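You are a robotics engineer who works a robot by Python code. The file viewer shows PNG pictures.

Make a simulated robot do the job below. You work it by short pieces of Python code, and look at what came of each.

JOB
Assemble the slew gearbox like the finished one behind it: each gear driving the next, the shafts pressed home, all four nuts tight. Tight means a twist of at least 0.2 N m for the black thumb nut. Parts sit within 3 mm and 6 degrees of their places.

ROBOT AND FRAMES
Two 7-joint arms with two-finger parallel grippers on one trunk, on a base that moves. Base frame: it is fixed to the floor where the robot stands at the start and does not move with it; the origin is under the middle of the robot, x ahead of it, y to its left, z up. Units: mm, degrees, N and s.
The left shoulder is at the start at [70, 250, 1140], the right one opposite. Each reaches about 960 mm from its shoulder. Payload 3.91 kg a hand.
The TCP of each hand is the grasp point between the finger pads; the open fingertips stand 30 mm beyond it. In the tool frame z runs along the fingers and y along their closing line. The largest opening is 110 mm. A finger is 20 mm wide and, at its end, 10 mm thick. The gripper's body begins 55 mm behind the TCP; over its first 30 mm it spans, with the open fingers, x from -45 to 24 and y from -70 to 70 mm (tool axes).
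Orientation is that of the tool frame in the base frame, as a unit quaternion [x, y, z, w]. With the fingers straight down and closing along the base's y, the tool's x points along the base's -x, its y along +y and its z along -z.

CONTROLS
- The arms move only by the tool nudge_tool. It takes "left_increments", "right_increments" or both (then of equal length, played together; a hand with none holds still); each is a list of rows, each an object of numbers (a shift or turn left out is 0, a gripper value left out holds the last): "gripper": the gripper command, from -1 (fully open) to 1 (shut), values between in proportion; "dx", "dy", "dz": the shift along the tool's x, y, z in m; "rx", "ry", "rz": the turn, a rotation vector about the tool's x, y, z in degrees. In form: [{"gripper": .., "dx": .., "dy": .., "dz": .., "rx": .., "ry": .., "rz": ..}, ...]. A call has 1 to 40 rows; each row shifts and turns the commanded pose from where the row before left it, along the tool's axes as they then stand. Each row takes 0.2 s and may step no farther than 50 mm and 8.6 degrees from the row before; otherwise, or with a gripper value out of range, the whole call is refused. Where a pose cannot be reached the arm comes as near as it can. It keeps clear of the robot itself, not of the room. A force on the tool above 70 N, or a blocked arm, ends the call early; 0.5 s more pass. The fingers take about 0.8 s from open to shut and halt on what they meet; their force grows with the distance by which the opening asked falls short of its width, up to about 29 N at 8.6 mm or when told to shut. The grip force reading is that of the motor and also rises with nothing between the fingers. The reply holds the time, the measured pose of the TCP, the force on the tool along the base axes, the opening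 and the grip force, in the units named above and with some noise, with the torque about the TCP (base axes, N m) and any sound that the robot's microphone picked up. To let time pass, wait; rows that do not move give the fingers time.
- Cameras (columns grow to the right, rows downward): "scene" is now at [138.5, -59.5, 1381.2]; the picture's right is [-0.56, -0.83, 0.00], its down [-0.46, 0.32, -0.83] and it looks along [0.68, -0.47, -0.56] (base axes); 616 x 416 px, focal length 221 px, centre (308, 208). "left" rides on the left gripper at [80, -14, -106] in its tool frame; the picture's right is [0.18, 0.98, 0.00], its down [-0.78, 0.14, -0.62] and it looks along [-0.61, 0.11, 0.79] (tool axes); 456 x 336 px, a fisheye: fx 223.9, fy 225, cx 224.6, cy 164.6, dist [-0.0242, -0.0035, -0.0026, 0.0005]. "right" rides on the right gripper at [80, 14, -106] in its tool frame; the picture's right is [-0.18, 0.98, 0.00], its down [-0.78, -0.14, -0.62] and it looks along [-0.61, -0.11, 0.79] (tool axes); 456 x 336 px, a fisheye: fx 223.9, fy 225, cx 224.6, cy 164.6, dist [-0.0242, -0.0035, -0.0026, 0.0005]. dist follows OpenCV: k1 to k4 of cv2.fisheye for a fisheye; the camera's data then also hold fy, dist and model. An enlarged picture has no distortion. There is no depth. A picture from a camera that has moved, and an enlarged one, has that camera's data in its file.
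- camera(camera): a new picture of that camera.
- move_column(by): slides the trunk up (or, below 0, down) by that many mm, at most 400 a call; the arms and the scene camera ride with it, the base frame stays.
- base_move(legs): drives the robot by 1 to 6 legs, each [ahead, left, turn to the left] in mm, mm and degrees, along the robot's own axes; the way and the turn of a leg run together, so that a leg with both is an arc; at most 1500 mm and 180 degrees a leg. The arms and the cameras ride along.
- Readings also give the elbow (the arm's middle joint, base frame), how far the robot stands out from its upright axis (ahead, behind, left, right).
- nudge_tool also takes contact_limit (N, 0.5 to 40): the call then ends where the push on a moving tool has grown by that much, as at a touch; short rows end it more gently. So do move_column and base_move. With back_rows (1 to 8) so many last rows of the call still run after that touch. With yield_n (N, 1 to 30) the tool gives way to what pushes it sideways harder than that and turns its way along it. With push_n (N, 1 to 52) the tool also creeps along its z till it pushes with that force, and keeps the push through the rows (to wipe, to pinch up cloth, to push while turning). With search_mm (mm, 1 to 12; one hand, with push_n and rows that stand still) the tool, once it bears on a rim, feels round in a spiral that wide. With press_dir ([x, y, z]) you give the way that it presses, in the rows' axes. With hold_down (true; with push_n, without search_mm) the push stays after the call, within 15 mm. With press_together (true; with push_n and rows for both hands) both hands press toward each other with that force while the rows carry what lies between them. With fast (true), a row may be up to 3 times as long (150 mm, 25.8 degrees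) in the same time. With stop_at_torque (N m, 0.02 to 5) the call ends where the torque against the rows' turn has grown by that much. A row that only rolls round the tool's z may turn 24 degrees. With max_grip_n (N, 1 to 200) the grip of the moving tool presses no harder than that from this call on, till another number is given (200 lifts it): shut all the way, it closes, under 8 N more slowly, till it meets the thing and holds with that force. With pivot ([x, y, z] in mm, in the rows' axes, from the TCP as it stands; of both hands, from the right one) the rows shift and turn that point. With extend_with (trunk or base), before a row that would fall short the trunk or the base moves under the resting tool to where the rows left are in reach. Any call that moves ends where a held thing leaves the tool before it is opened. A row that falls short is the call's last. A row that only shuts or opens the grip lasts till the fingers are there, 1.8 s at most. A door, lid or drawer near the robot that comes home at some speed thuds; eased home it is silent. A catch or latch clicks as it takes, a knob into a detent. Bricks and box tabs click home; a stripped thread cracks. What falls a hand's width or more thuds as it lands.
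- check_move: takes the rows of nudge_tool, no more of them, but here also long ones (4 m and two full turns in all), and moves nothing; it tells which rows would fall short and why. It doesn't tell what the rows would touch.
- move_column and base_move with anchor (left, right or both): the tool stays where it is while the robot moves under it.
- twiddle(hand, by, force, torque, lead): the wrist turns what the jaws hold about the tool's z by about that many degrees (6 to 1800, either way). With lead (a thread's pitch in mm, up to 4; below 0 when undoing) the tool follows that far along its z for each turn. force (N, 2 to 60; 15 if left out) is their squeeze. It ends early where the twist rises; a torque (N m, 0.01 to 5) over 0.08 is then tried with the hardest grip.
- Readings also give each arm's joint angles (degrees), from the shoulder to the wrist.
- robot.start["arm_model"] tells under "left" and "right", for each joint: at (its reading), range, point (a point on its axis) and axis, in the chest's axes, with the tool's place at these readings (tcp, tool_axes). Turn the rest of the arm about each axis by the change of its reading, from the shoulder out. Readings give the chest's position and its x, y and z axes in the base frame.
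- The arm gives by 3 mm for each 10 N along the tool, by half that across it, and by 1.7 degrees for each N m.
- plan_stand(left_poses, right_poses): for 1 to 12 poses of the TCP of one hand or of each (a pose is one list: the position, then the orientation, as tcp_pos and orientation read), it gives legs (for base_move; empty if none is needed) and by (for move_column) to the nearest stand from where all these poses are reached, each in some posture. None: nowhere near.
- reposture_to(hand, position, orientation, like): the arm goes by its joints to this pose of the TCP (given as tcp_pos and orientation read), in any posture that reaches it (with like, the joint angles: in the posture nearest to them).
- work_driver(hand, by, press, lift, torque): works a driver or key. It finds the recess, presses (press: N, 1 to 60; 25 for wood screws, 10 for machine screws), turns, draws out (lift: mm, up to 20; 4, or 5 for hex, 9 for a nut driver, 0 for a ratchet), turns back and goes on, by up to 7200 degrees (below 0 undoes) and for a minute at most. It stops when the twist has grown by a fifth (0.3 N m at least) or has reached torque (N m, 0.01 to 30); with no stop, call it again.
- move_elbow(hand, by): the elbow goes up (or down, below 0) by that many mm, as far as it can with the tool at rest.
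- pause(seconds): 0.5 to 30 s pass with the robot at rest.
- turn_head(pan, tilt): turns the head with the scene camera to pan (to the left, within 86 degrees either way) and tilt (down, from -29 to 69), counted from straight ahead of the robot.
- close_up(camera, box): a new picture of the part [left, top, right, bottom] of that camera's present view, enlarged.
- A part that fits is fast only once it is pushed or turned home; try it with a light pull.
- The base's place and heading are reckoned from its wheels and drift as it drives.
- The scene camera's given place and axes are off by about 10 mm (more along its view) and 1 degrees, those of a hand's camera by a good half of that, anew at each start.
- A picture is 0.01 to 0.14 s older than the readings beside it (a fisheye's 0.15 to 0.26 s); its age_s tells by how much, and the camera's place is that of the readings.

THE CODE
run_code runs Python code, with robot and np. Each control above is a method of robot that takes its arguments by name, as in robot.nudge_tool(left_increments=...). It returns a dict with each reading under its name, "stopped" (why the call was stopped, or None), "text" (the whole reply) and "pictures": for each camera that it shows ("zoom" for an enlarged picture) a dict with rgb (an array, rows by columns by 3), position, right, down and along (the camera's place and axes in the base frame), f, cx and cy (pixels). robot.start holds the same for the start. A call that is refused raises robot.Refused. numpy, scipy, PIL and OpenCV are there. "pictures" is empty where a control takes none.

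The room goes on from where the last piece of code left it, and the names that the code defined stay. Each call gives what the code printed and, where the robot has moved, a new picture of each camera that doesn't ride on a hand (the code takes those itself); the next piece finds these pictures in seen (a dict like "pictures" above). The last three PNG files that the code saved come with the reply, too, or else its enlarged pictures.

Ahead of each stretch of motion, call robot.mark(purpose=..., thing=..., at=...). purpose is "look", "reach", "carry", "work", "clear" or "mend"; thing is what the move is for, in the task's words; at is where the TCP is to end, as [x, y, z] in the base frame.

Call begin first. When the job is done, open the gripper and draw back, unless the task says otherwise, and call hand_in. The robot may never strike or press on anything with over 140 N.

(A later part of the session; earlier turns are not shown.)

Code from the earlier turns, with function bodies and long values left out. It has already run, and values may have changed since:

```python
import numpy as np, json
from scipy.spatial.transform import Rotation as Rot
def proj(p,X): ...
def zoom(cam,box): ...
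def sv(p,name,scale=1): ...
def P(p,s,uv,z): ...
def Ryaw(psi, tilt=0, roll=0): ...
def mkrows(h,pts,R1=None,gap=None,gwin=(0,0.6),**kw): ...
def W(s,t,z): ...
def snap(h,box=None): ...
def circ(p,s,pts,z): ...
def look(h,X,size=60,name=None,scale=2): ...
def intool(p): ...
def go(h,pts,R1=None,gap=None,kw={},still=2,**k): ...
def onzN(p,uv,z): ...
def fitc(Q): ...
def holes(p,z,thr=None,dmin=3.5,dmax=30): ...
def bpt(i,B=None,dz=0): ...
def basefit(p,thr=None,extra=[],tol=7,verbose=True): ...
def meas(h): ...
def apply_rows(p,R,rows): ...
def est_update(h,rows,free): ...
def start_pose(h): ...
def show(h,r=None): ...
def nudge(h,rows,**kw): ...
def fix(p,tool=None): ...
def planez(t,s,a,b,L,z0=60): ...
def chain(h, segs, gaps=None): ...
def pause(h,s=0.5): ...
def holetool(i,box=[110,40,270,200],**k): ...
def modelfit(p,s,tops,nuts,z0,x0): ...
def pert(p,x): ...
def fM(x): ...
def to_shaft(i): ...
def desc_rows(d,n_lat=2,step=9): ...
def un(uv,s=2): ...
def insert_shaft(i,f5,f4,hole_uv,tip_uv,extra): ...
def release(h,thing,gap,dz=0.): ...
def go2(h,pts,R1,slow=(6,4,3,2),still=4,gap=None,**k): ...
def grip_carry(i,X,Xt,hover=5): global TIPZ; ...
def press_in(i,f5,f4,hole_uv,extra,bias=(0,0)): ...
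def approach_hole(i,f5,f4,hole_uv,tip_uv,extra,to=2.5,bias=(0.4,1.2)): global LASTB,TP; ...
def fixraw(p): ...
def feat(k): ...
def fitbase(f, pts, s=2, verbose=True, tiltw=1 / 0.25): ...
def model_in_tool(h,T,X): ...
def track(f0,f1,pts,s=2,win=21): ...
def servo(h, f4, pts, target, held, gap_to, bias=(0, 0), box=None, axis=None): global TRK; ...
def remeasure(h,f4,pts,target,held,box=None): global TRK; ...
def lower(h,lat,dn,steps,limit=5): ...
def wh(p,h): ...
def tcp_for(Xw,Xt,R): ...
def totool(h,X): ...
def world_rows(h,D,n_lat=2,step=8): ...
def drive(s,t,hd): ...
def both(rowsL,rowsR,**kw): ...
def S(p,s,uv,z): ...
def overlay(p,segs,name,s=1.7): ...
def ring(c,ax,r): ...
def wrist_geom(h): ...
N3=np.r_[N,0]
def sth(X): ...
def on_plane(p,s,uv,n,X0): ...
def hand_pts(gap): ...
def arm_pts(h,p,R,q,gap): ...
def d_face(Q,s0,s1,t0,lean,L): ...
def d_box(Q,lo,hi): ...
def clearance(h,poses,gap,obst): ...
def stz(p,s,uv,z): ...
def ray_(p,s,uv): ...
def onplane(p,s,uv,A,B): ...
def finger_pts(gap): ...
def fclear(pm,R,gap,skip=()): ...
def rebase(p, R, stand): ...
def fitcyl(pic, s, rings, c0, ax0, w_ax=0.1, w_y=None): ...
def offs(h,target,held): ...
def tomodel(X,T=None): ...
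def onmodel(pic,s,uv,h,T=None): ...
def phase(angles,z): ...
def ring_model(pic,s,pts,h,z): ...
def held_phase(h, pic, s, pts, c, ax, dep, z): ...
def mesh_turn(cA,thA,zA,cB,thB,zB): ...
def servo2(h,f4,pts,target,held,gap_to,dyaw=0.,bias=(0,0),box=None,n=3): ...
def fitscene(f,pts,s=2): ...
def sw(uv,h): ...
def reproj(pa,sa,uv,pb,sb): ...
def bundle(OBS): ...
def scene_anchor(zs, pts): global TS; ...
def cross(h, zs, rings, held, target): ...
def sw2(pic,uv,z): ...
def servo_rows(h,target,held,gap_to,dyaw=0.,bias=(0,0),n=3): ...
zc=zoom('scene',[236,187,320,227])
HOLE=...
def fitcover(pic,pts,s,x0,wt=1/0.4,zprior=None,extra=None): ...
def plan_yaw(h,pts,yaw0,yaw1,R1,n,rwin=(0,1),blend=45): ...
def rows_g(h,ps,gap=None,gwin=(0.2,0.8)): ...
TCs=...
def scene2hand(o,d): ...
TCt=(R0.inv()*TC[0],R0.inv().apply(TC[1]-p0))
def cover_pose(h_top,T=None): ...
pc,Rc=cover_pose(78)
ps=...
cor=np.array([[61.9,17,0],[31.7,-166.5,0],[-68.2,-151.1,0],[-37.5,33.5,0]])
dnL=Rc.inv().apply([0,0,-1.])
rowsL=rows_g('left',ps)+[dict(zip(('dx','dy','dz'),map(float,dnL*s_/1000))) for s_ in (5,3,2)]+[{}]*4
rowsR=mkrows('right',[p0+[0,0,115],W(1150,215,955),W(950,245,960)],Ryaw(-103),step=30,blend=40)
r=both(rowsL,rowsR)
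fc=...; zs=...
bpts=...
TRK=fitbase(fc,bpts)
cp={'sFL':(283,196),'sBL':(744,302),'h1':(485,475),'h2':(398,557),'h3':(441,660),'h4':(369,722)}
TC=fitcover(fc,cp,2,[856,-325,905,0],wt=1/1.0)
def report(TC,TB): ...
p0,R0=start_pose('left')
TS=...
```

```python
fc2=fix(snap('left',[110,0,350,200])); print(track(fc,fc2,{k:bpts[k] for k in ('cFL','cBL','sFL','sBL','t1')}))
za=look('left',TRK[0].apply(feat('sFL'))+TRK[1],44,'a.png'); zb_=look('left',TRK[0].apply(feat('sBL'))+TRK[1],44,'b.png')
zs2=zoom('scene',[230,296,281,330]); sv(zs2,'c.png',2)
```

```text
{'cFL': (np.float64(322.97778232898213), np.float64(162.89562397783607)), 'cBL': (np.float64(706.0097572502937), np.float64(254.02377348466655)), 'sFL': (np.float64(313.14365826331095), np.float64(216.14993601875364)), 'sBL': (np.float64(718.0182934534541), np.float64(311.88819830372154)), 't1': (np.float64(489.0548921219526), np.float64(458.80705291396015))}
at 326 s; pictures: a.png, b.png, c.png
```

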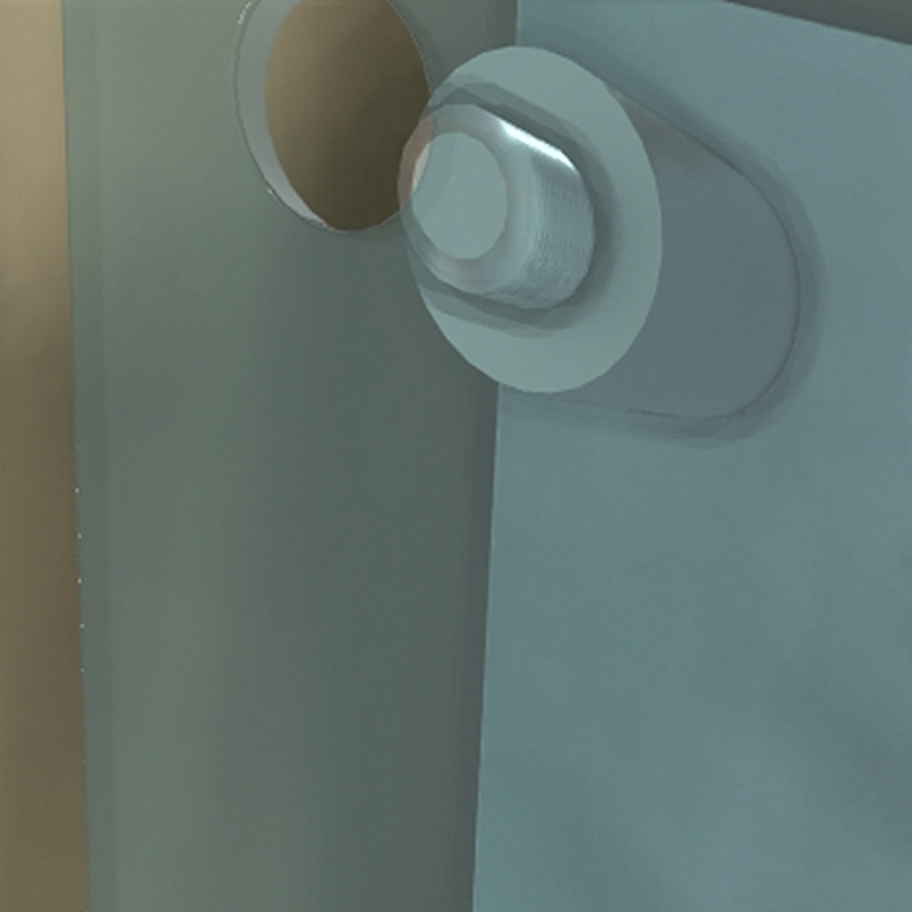

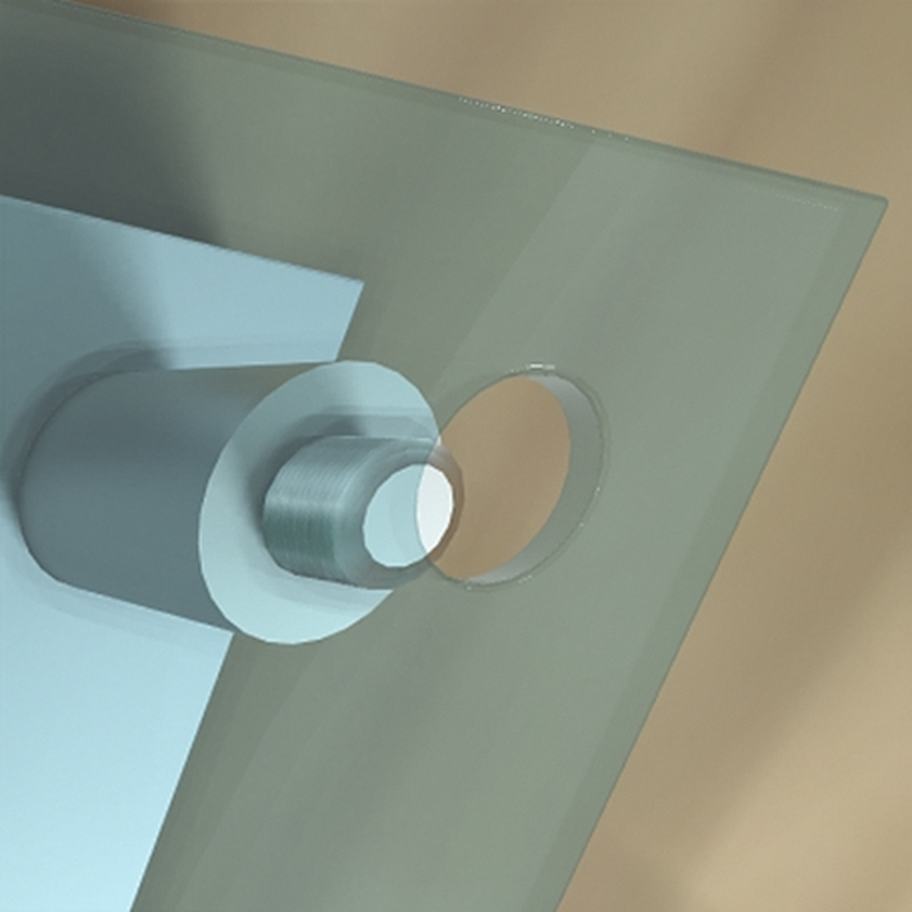

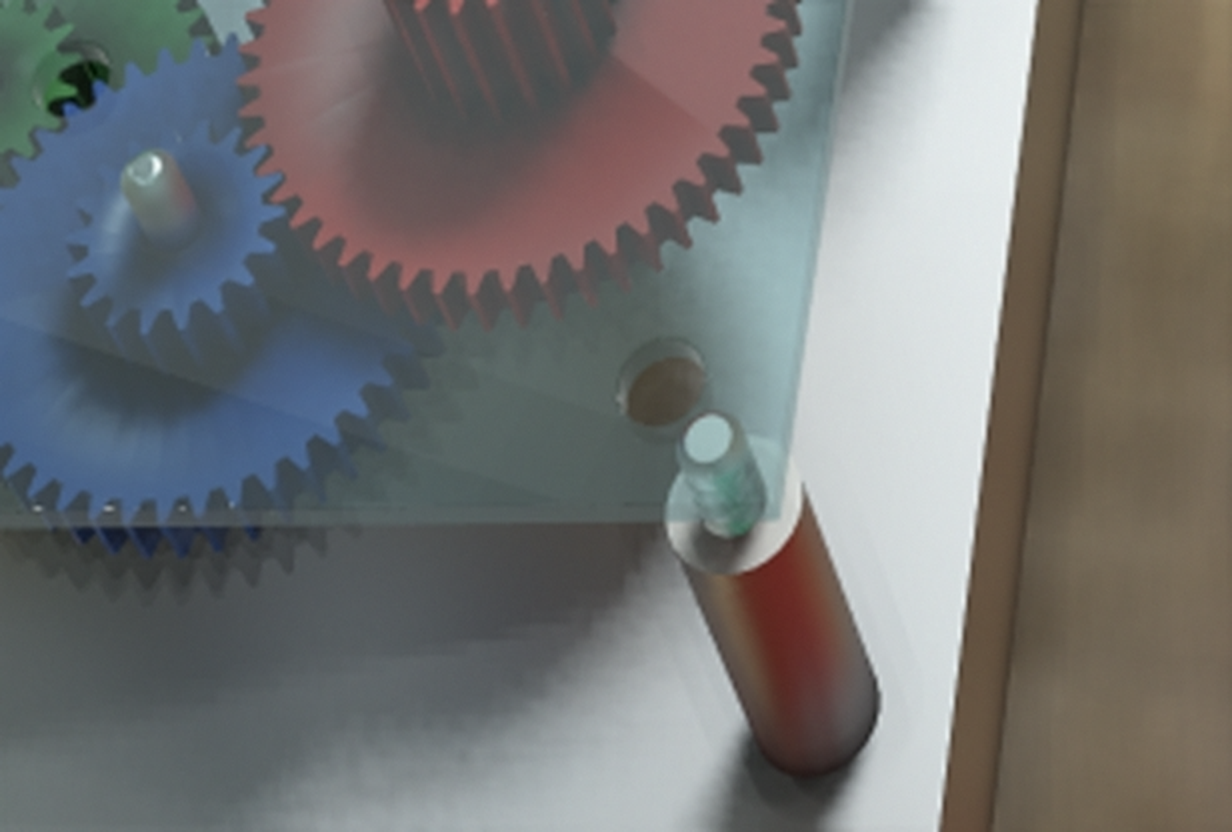

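```python
s1=onmodel(za,2,(460,196),61.9); s2=onmodel(zb_,2,(408,515),61.9); print(s1,s2,np.linalg.norm(s1-s2))
for hh in (76,77,78,79):
    a1=onmodel(za,2,(334,95),hh); a2=onmodel(zb_,2,(508,477),hh); print(hh,np.round(a1-s1,2).tolist(),np.round(a2-s2,2).tolist(),'spacing %.1f'%np.linalg.norm(a1-a2),'scene FR',np.round(onmodel(zs2,2,(660,381),hh,TS)-onmodel(zs2,2,(707,438),61.9,TS),2).tolist())
```

```text
[-29.1  21.1  61.9] [50.3  8.  61.9] 80.5605253389514
76 [-1.2, 1.89, 14.1] [-0.98, 1.81, 14.1] spacing 80.8 scene FR [-0.57, 1.74, 14.1]
77 [-0.94, 1.8, 15.1] [-1.34, 1.83, 15.1] spacing 80.2 scene FR [-1.02, 1.58, 15.1]
78 [-0.68, 1.72, 16.1] [-1.71, 1.85, 16.1] spacing 79.5 scene FR [-1.46, 1.42, 16.1]
79 [-0.42, 1.63, 17.1] [-2.07, 1.87, 17.1] spacing 78.9 scene FR [-1.9, 1.26, 17.1]
at 326 s; pictures: none, as the robot has not moved
```

```python
r=nudge('left',world_rows('left',np.array([1.0,-1.5,-4.5]),2,3)+[{}]*3)
def covercheck():
    global TRK,fc,bpts
    f=fix(snap('left',[110,0,350,200])); q=track(fc,f,{k:v for k,v in bpts.items() if k!='mot'}); TRK=fitbase(f,q); fc,bpts=f,q
    p0,R0=start_pose('left'); report((R0*TCt[0],R0.apply(TCt[1])+p0),TRK); sv(f,'a.png',2)
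covercheck()
zs2=zoom('scene',[230,280,290,330]); sv(zs2,'c.png',2)
```

```text
left t 327.0 pos [ 854.64 -393.15  918.77] yaw -99.88 lean [-4.02  0.8 ] F [0.4, 0.6, -0.6] T [0.03, 0.0, -0.03] gap 99.5 gf 23.0 stopped: None
   innov [0.4 0.1 0.3] [0.03, -0.01, 0.0]
   meanF [0.05, -0.18, -1.22]
base [ 855.8  -324.81  827.91   -0.46    0.06    0.38] px res [0.3 1.5 1.4 0.3 1.2 1.1 0.4 0.4]
{'sFL': [0.4, -0.2, 71.6], 'sBL': [0.4, -0.1, 72.1], 'sFR': [0.6, -0.3, 71.6], 'sBR': [0.7, -0.2, 72.1], 'h3': [0.5, -0.2, 71.9], 'h5': [0.6, -0.2, 71.9]} yaw 0.08
at 327 s; pictures: scene, a.png, c.png
```

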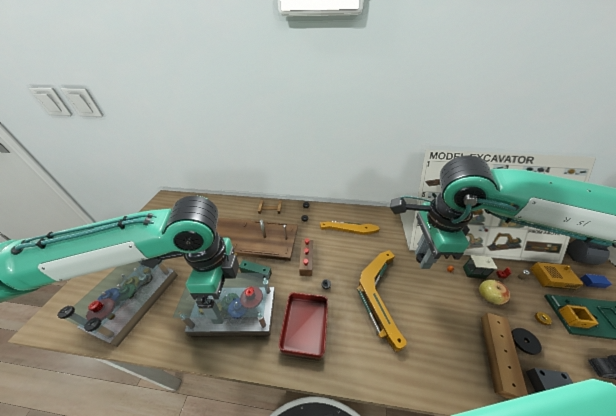

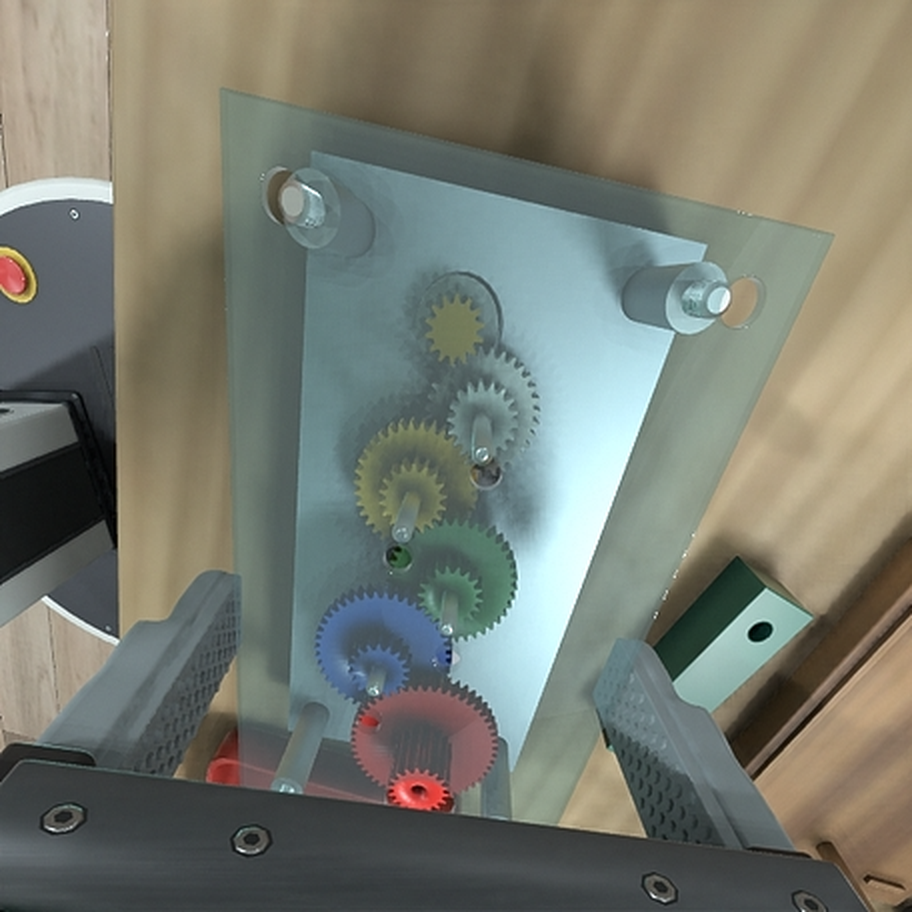

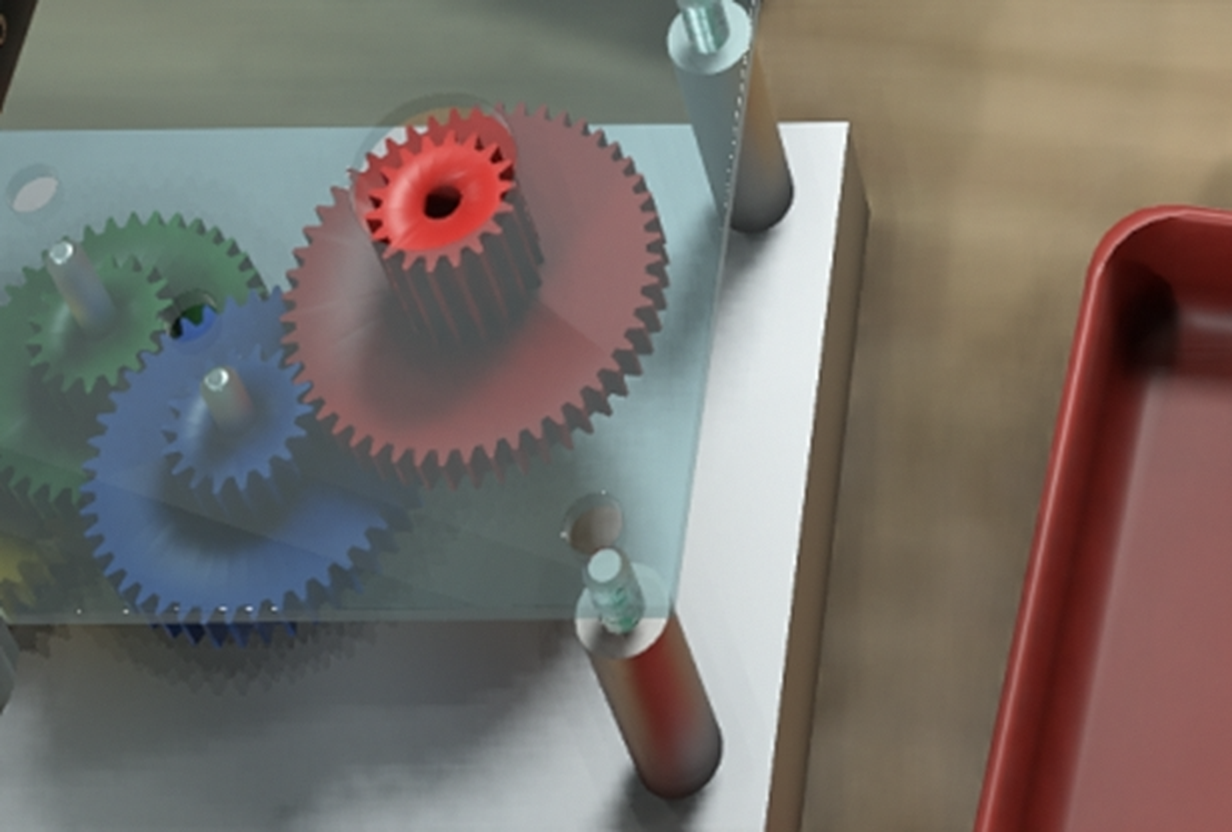

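```python
RL=start_pose('left')[1]; dn=RL.inv().apply([0,0,-1.])
r=lower('left',RL.inv().apply([-0.55,0.1,0]),dn,[1,2,2.5,2.5,2.5,2.5,2.5,2,1.5,1.2],limit=5)
f=fix(snap('left',[110,0,350,200])); sv(f,'a.png',2)
zs=zoom('scene',[175,270,285,344]); sv(zs,'b.png',2)
```

```text
left t 329.3 pos [ 853.98 -393.03  898.82] yaw -99.89 lean [-4.05  0.79] F [0.2, 0.6, -0.7] T [0.02, -0.01, 0.01] gap 99.5 gf 22.8 stopped: None
   innov [-0.2  0.   0.5] [0.06, -0.03, 0.02]
went down 19.9 of 20.2
at 329 s; pictures: scene, a.png, b.png
```

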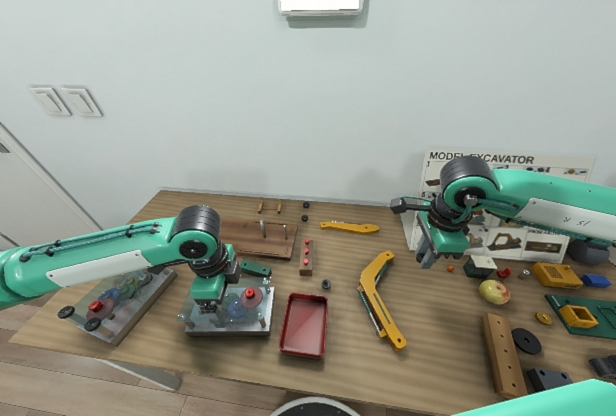

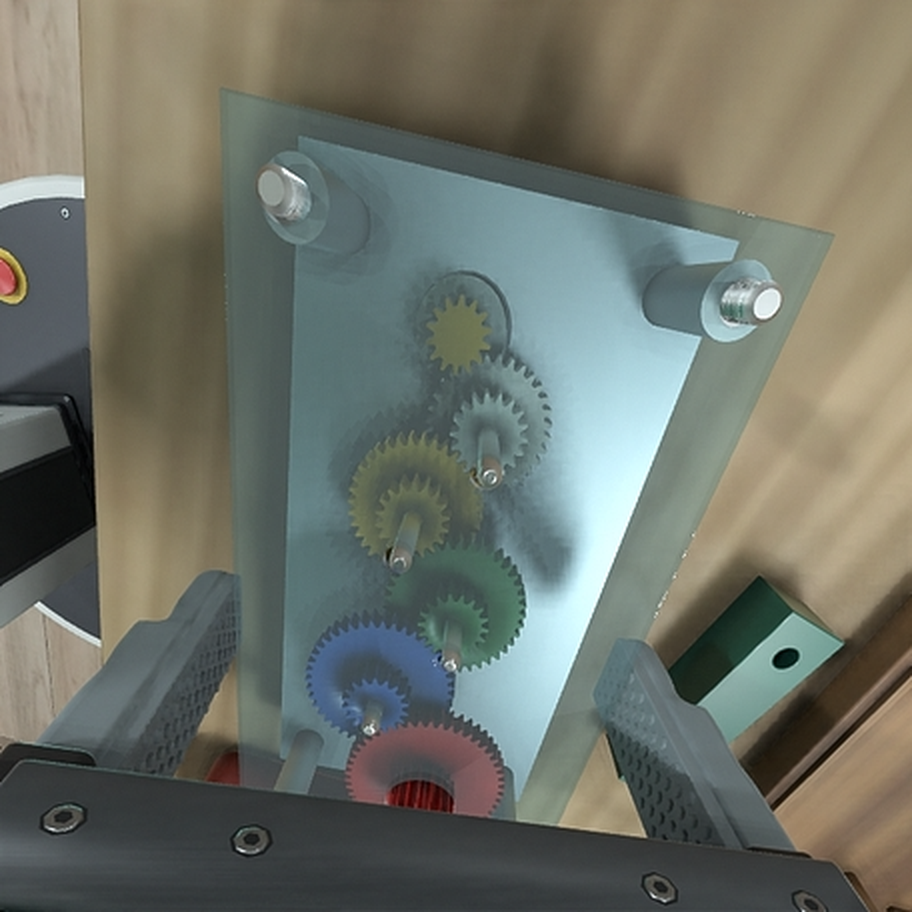

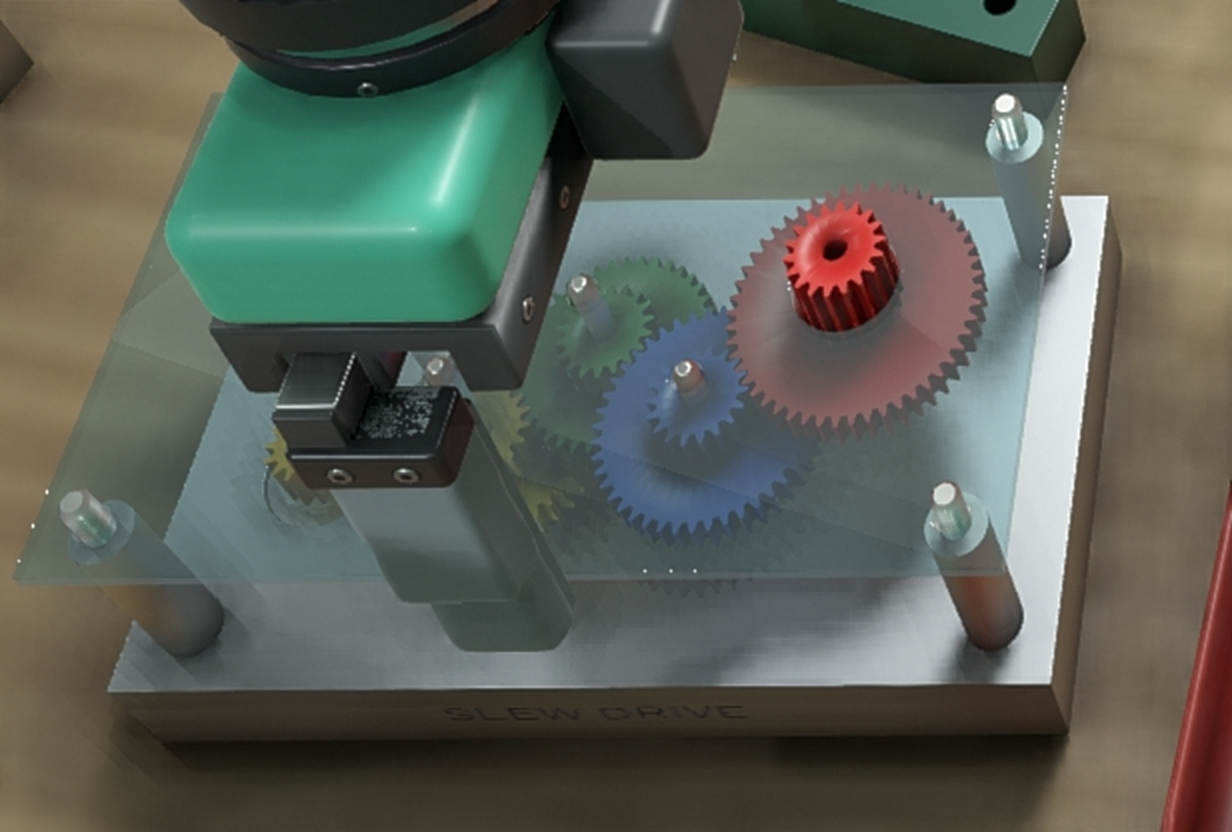

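```python
TC0=(Rot.from_euler('z',177.58,degrees=True),np.array([1221.3,-567.93,816.94]))
def s2h(uv,z):
    o,d=ray_(zc,2,uv); Rm=TC0[0]*TCs[0].inv(); o=Rm.apply(o-TCs[1])+TC0[1]; d=Rm.apply(d); return o+d*(z-o[2])/d[2]
NB2=s2h((1007,577),809); NB1=s2h((1027,384),809); print(NB2,NB1)
Q=np.array([s2h(uv,809)[:2] for uv in ((1007,539),(1036,544),(1055,560),(1061,582),(979,546),(960,563),(954,586))]); print(np.degrees(np.arctan2(*(Q-NB2[:2]).T[::-1]))%30)
release('left','clear cover',110)
p0=start_pose('left')[0]; RN=Ryaw(-70); pn=np.r_[NB2[:2],880]
robot.mark(purpose='reach',thing='black thumb nut',at=[float(NB2[0]),float(NB2[1]),832.])
r=go('left',[p0+[0,0,75],np.r_[NB2[:2],965],pn],RN,gap=42,gwin=(0.2,0.7),blend=40,rwin=(0.15,0.8),step=38,still=3)
if r:
    z2=look('left',NB2,100,'a.png')
    zs=zoom('scene',[175,270,285,344]); sv(zs,'b.png',2)
```

```text
[1143.4 -616.7  809. ] [1212.5 -634.1  809. ]
[20.1 17.8 15.5 11.2 22.3 26.1  2.2]
left t 329.9 pos [ 853.86 -393.03  899.12] yaw -99.90 lean [-4.05  0.79] F [0.3, -0.2, 0.0] T [-0.02, -0.03, -0.01] gap 110.0 gf 0.0 stopped: None
   innov [-0.2  0.   0.6] [0.01, -0.02, 0.03]
   meanF [0.28, 0.08, -0.32]
left t 333.8 pos [1143.11 -616.66  880.19] yaw -70.08 lean [0.   0.08] F [-0.2, 0.2, 0.7] T [0.0, -0.01, -0.02] gap 42.2 gf 0.0 stopped: None
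   innov [-0.7 -0.   0.4] [-0.08, 0.21, 0.23]
   meanF [0.0, -0.25, -0.41]
at 334 s; pictures: scene, a.png, b.png
```

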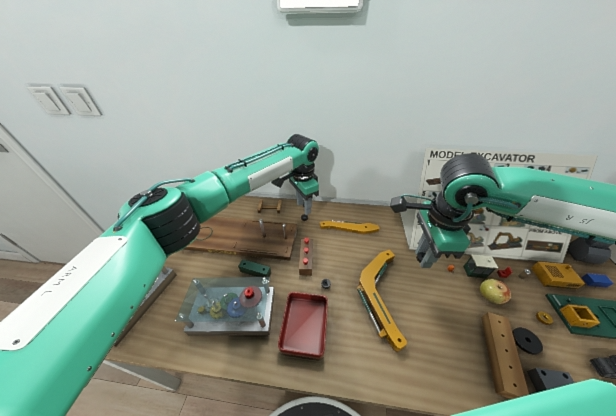

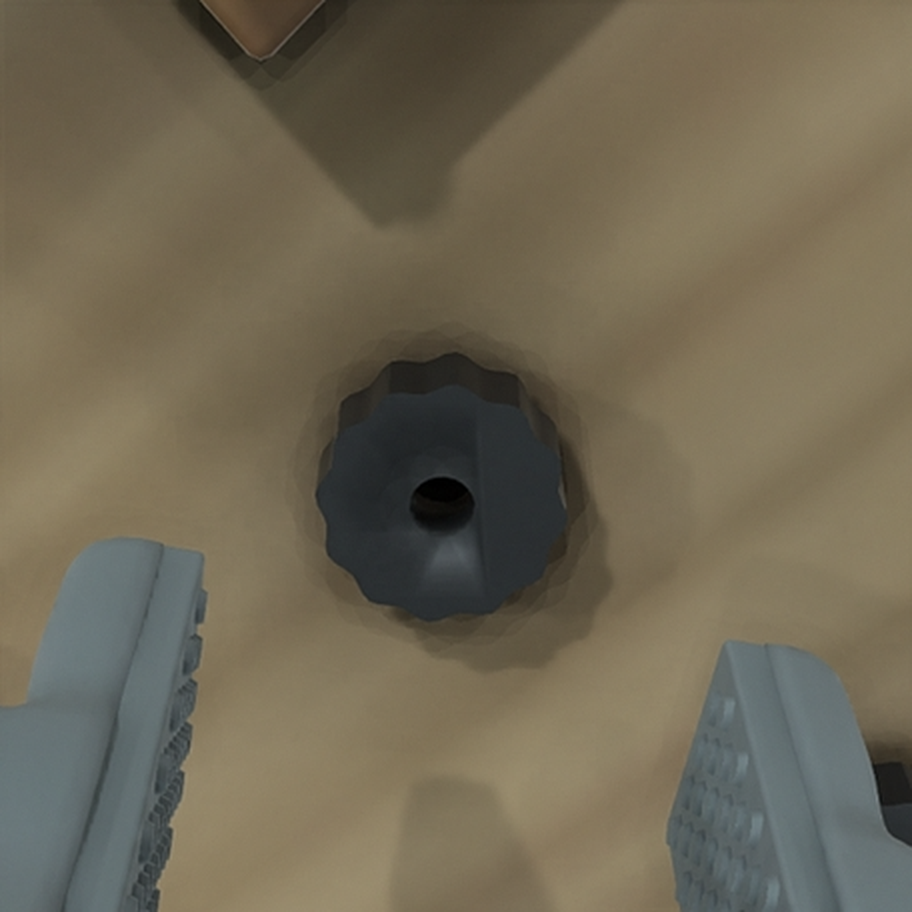

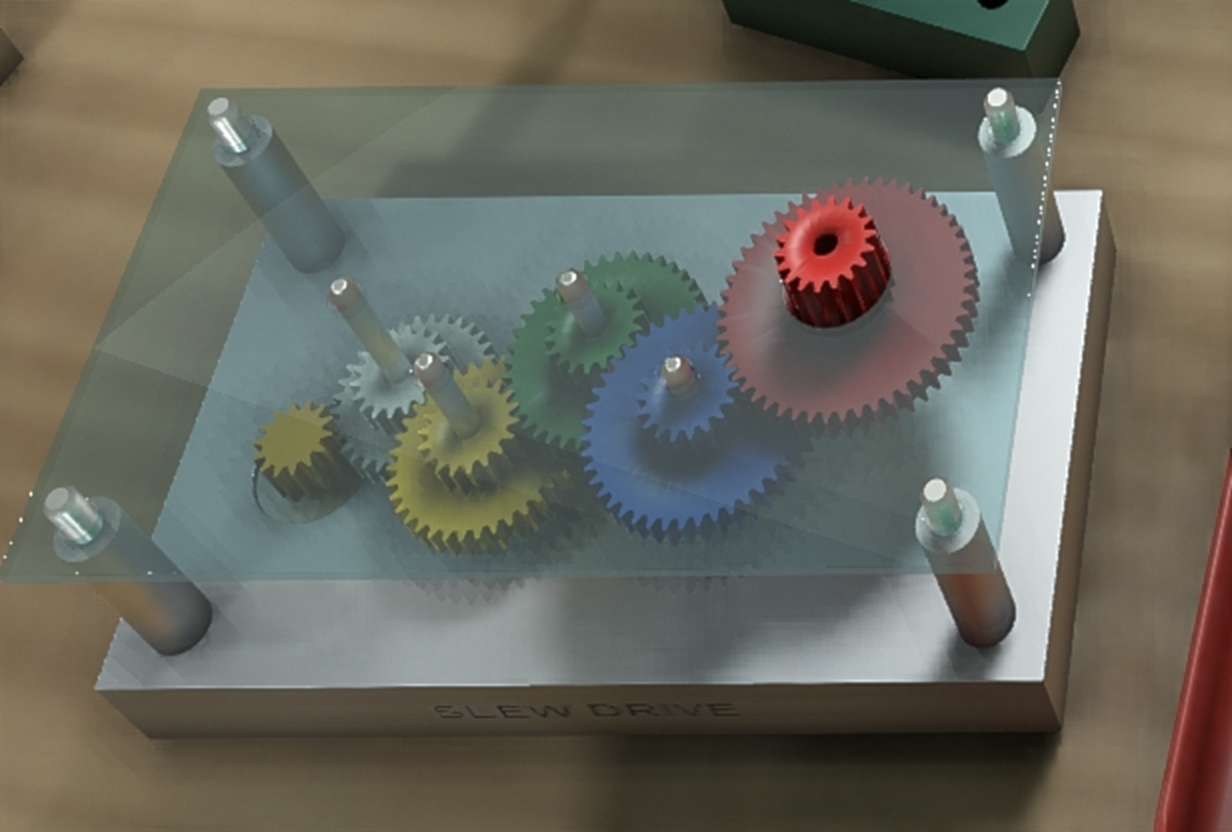

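```python
def nutfit(h,z,nt,nb,z0):
    c,ax=fitcyl(z,2,[(nt,13.2,0)]+([(nb,13.2,10)] if nb else []),z0,[0,0,-1],w_ax=5)
    Q=np.array([P(z,2,uv,c[2])[:2] for uv in nt]); th,q=phase(np.arctan2(*(Q-c[:2]).T[::-1]),12); th=np.degrees(th)
    R=start_pose(h)[1]; yaw=np.degrees(np.arctan2(*(-R.apply([1,0,0]))[1::-1])); dy=(th+15-yaw+15)%30-15
    print('lobes %.1f q %.2f yaw %.1f -> %.1f'%(th,q,yaw,yaw+dy),'at table height',circ(z,2,nt,809.5)); return c,yaw+dy
nt=[(449,385),(514,406),(557,454),(567,516),(545,573),(495,611),(432,620),(370,600),(327,555),(316,494),(337,436),(388,394)]
c,yw=nutfit('left',z2,nt,[(453,352),(516,375),(393,362),(342,403)],NB2)
```

```text
top [1143.6, -618.94, 807.05] axis [0.007, -0.006, -1.0] dtilt [-0.3 -0.4] rms mm 0.111
lobes -4.7 q 0.96 yaw -70.1 -> -79.7 at table height (array([1143. , -617.9]), np.float64(26.181265606856897))
at 334 s; pictures: none, as the robot has not moved
```

```python
r=go2('left',[np.r_[1143.3,-618.4,842.]],Ryaw(yw),step=10,rstep=4,slow=(4,2),still=3)
z2=fix(snap('left',[175,70,275,170])); sv(z2,'a.png',2)
```

```text
left t 336.1 pos [1143.7  -619.12  842.21] yaw -79.67 lean [ 0.15 -0.04] F [0.5, 0.0, 0.1] T [0.01, 0.01, 0.01] gap 42.2 gf 0.1 stopped: None
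   innov [ 0.8 -1.4  0.4] [-0.4, -0.19, -0.02]
   meanF [0.07, -0.46, 0.39]
at 336 s; pictures: scene, a.png
```

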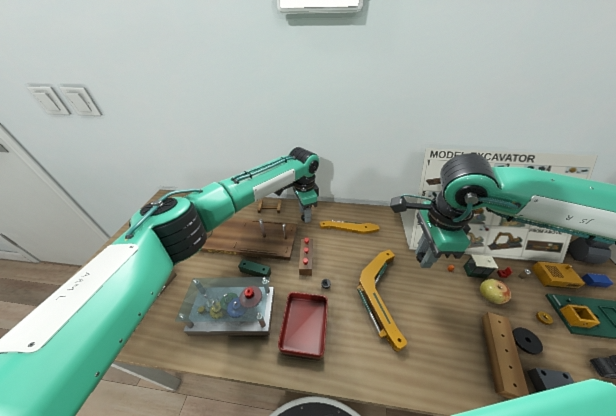

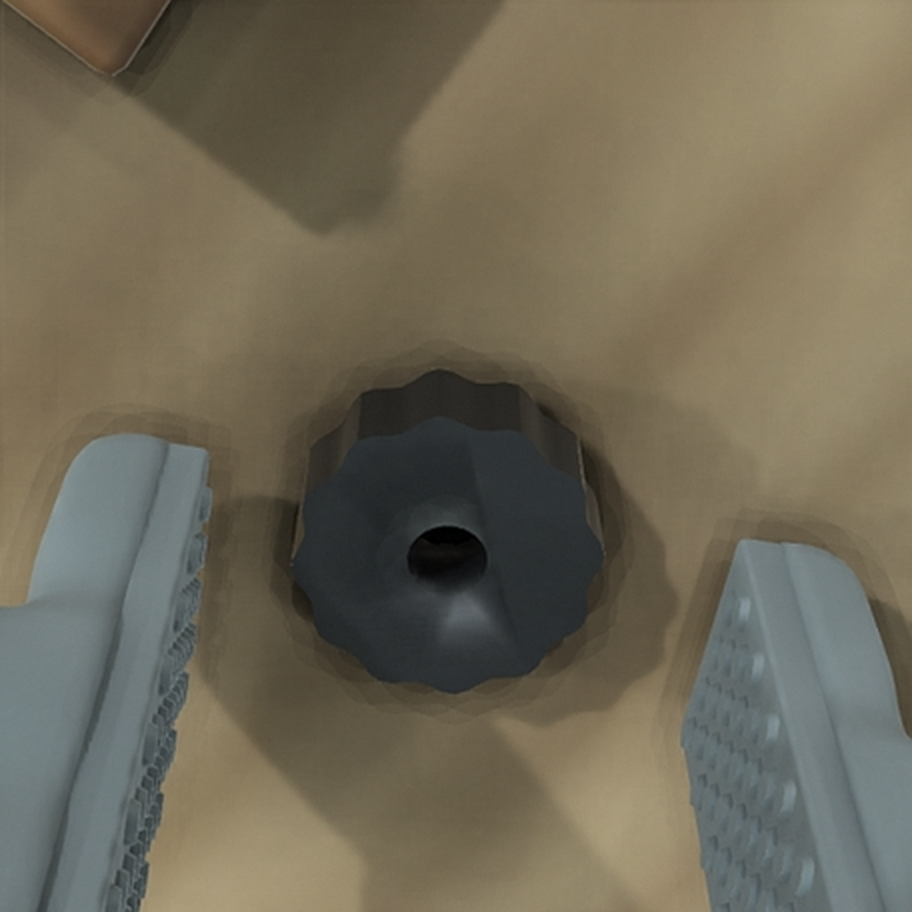

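```python
nt=[(441,418),(522,434),(582,484),(603,551),(585,620),(530,672),(455,693),(377,679),(317,633),(292,567),(308,496),(361,439)]
nb=[(440,369),(520,385),(578,435),(362,393),(310,448)]
c,ax=fitcyl(intool(z2),2,[(nt,13.2,0),(nb,13.2,10)],[0,0,33],[0,0,1],w_ax=5); print(totool('left',np.r_[circ(z2,2,nt,808.5)[0],808.5]),circ(z2,2,nt,808.5))
d=np.array([c[0],c[1],c[2]-23.]); print(d)
if np.linalg.norm(d[:2])<4 and 8<d[2]<12.5:
    nudge('left',desc_rows(d,2,5)+[{}]); nudge('left',[dict(gripper=1.)],max_grip_n=25)
    z2=fix(snap('left',[175,80,275,180])); sv(z2,'a.png',2)
```

```text
top [1.37, -1.11, 33.07] axis [-0.003, -0.003, 1.0] dtilt [ 0.2 -0.2] rms mm 0.090
[ 1.  -1.1 33.7] (array([1142.6, -618.3]), np.float64(26.583676347131412))
[ 1.4 -1.1 10.1]
left t 337.2 pos [1141.79 -618.49  831.6 ] yaw -79.67 lean [ 0.23 -0.04] F [0.0, -0.3, -0.5] T [0.0, -0.01, -0.03] gap 42.2 gf 0.1 stopped: None
   innov [-1.2 -1.  -1.1] [-0.23, -0.05, 0.01]
left t 338.4 pos [1141.79 -618.9   831.51] yaw -79.65 lean [0.24 0.  ] F [-0.2, 0.4, -0.6] T [0.06, -0.01, -0.01] gap 24.4 gf 22.5 stopped: None
   innov [-0.  -0.8 -0.2] [-0.04, 0.13, -0.06]
   meanF [0.33, 0.07, -0.13]
at 338 s; pictures: scene, a.png
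```

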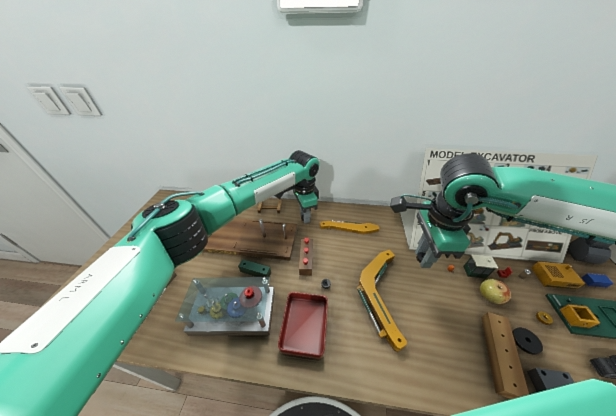

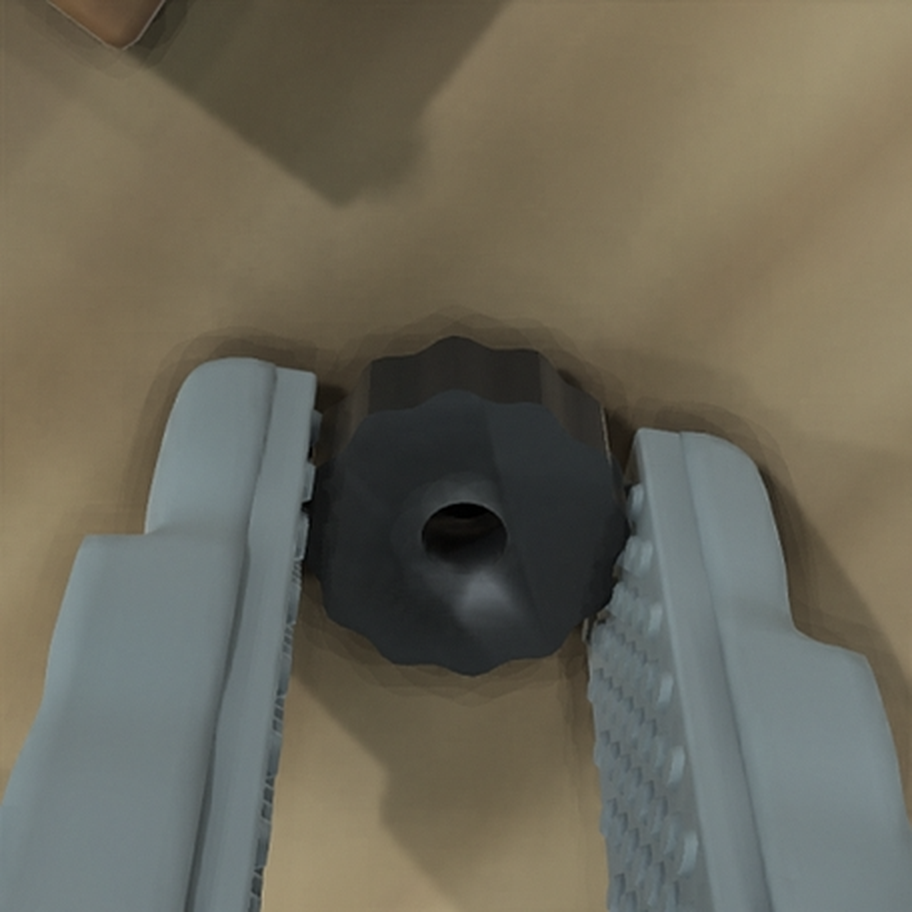

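```python
nt=[(456,391),(541,406),(604,457),(611,601),(554,655),(472,675),(390,662),(327,612),(369,414)]; nb=[(454,336),(538,351),(600,404),(371,360)]
cN,aN=fitcyl(intool(z2),2,[(nt,13.2,0),(nb,13.2,10),([(422,537),(508,537),(464,502)],3.25,0)],[0,0,23],[0,0,1],w_ax=5); HN0=cN+10*aN
RN=Ryaw(-97); tg=TRK[0].apply(feat('sBL'))+TRK[1]; pn=tcp_for(tg+[0,0,10],HN0,RN); p0=start_pose('left')[0]; print(HN0,pn)
robot.mark(purpose='carry',thing='black thumb nut',at=[float(x) for x in pn-[0,0,11]])
r=go2('left',[p0+[0,0,135],pn+[20,-20,32],pn],RN,step=38,blend=45,rwin=(0.15,0.85),slow=(5,3,2))
if r:
    BXN=[70,40,310,220]; f4=fix(snap('left',BXN)); sv(f4,'a.png',2)
    zs=zoom('scene',[170,255,230,295]); sv(zs,'b.png',2)
    print({k:np.round(proj(f4,TRK[0].apply(feat(k))+TRK[1])[0]*2) for k in ['t1','t2','t3','t4','mot','sFL','sBL','cFL','cBL','sBR','sFR']})
```

```text
top [0.59, 0.48, 23.45] axis [-0.007, 0.002, 1.0] dtilt [-0.1 -0.4] rms mm 0.142
[ 0.5  0.5 33.5] [ 905.9 -317.8  933. ]
left t 343.1 pos [ 906.53 -315.72  932.79] yaw -96.92 lean [-0.08  0.04] F [-1.1, 0.3, 0.5] T [-0.03, 0.02, 0.01] gap 24.4 gf 22.7 stopped: None
   innov [ 0.7  2.5 -0.2] [0.24, 0.08, -0.22]
   meanF [-0.08, -0.08, 0.26]
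{'t1': array([480., 570.]), 't2': array([425., 616.]), 't3': array([471., 677.]), 't4': array([417., 717.]), 'mot': array([472., 444.]), 'sFL': array([315., 435.]), 'sBL': array([625., 501.]), 'cFL': array([349., 310.]), 'cBL': array([668., 387.]), 'sBR': array([537., 835.]), 'sFR': array([342., 809.])}
at 343 s; pictures: scene, a.png, b.png
```

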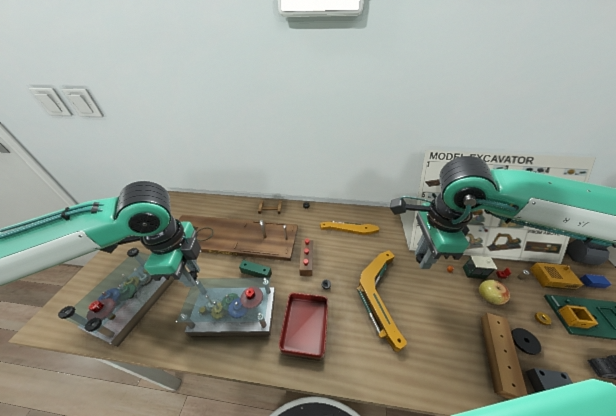

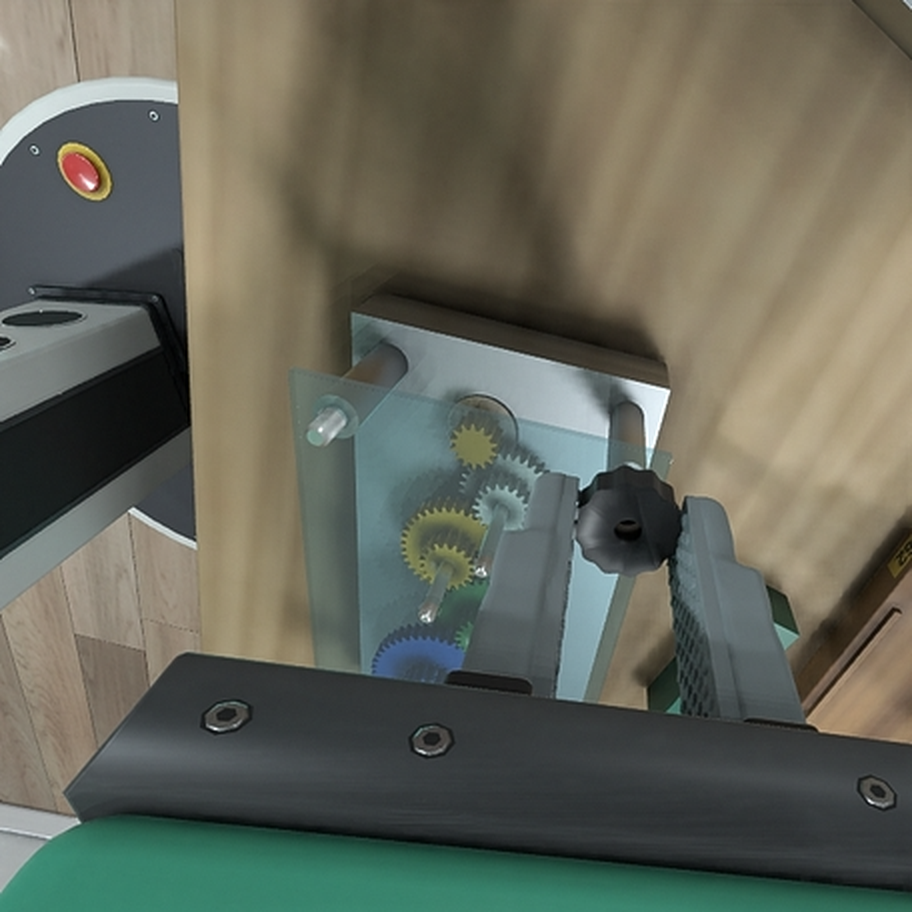

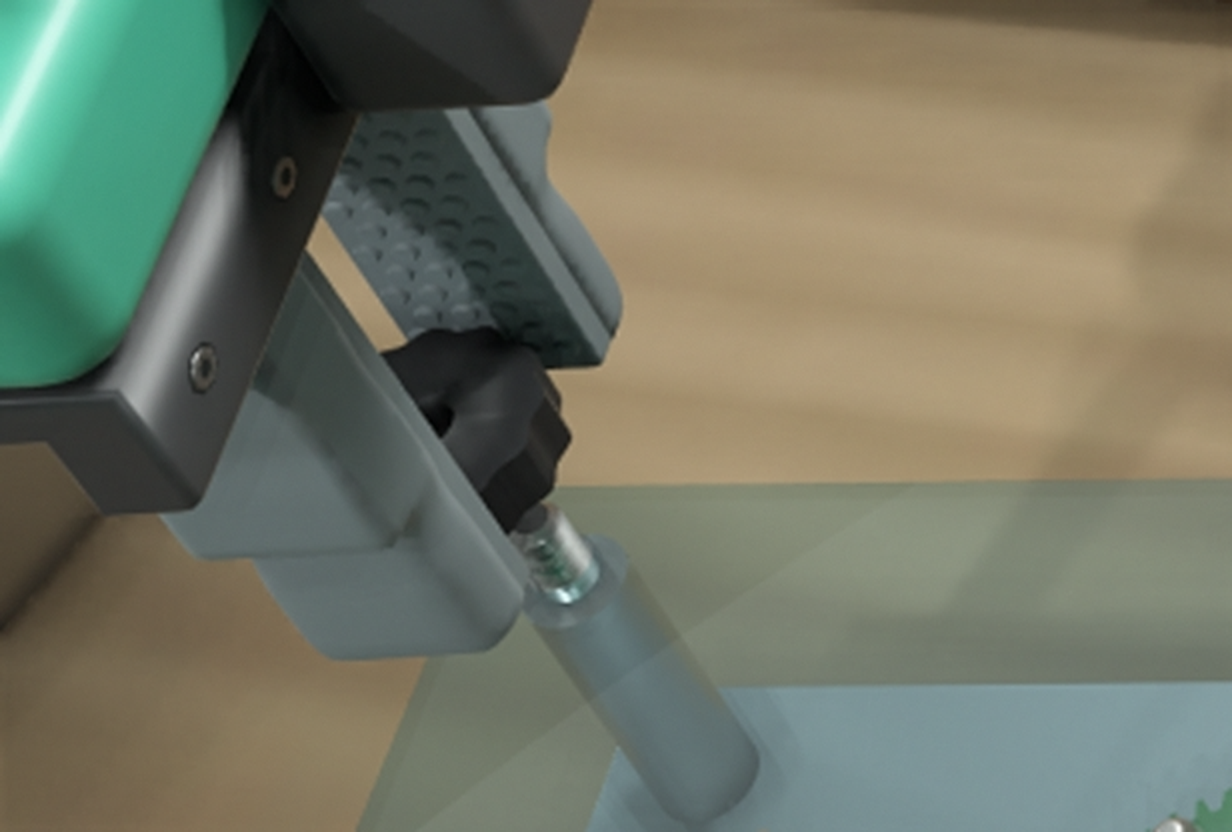

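```python
BXN=[135,80,265,190]; f4=fix(snap('left',BXN)); sv(f4,'a.png',2)
print({k:np.round(proj(f4,TRK[0].apply(feat(k))+TRK[1])[0]*2) for k in ['t1','t2','mot','sFL','sBL','cFL','cBL']})
```

```text
{'t1': array([313., 582.]), 't2': array([189., 687.]), 'mot': array([296., 295.]), 'sFL': array([-62., 276.]), 'sBL': array([642., 425.]), 'cFL': array([16., -7.]), 'cBL': array([739., 167.])}
at 343 s; pictures: a.png
```

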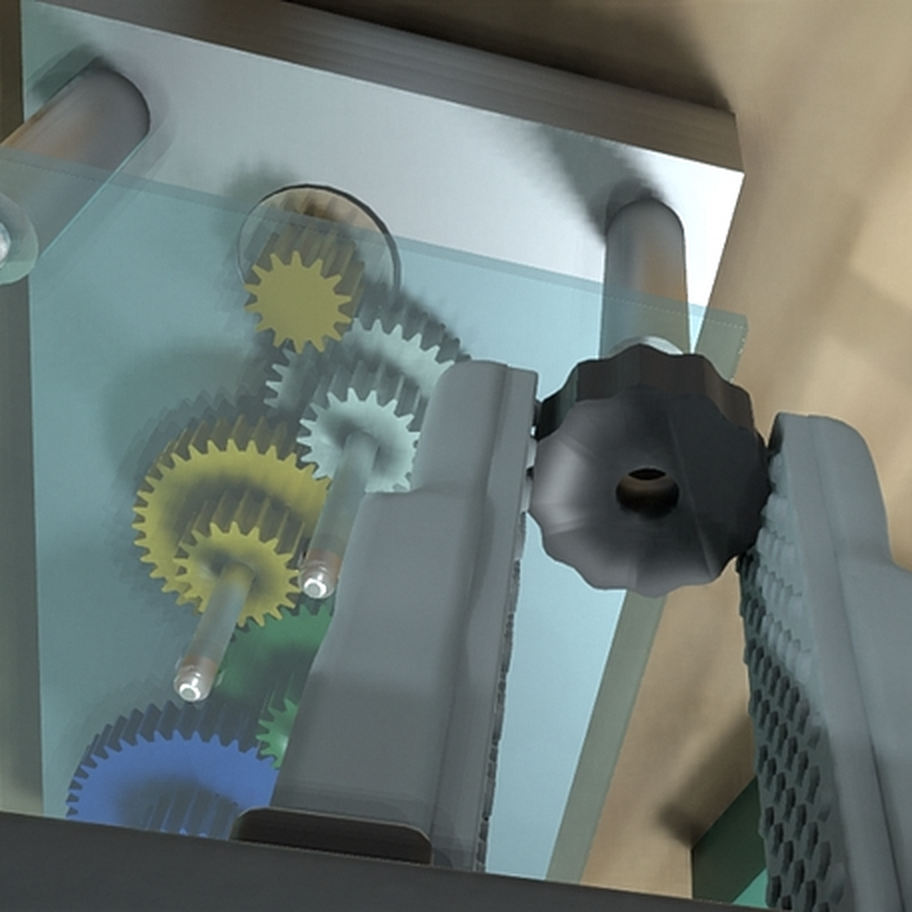

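```python
fw=fix(snap('left',[70,40,310,220])); BXN=[120,72,270,190]; f5=fix(snap('left',BXN)); sv(f5,'a.png',2)
pts={k:reproj(f4,2,uv,f5,2) for k,uv in {'cBL':(745,172),'mot':(297,302),'t1':(315,587),'t2':(191,691)}.items()}
pts.update({k:reproj(fw,2,uv,f5,2) for k,uv in {'cFL':(352,313),'sFL':(317,438)}.items()}); f4=f5
TRK=fitbase(f4,pts); offs('left',feat('sBL'),HN0)
scene_anchor(zs,{'sBL':(535,519)})
HN=cross('left',zs,[([(548,396),(533,348),(523,449),(481,496),(497,330),(436,330),(383,353)],13.2,10),([(572,436),(552,486),(508,534)],13.2,0)],HN0,feat('sBL')); print(HN0,HN)
```

```text
base [ 856.45 -325.5   828.01   -0.41    0.03   -0.03] px res [1.8 3.1 0.4 0.7 0.3 0.8]
lateral [-2.77, -0.04, 0.0] gap 9.4 dn [0.0, 0.002, 1.0]
shift [ 0.1 -0.8  0.2] res [0. 0.]
hand only [0.35, 2.75, 9.38] | both: scene [-0.67, 4.97, 12.38] hand [0.24, 4.44, 12.38] rms 0.61
[ 0.5  0.5 33.5] [ 2.4 -0.3 30.5]
at 343 s; pictures: a.png
```

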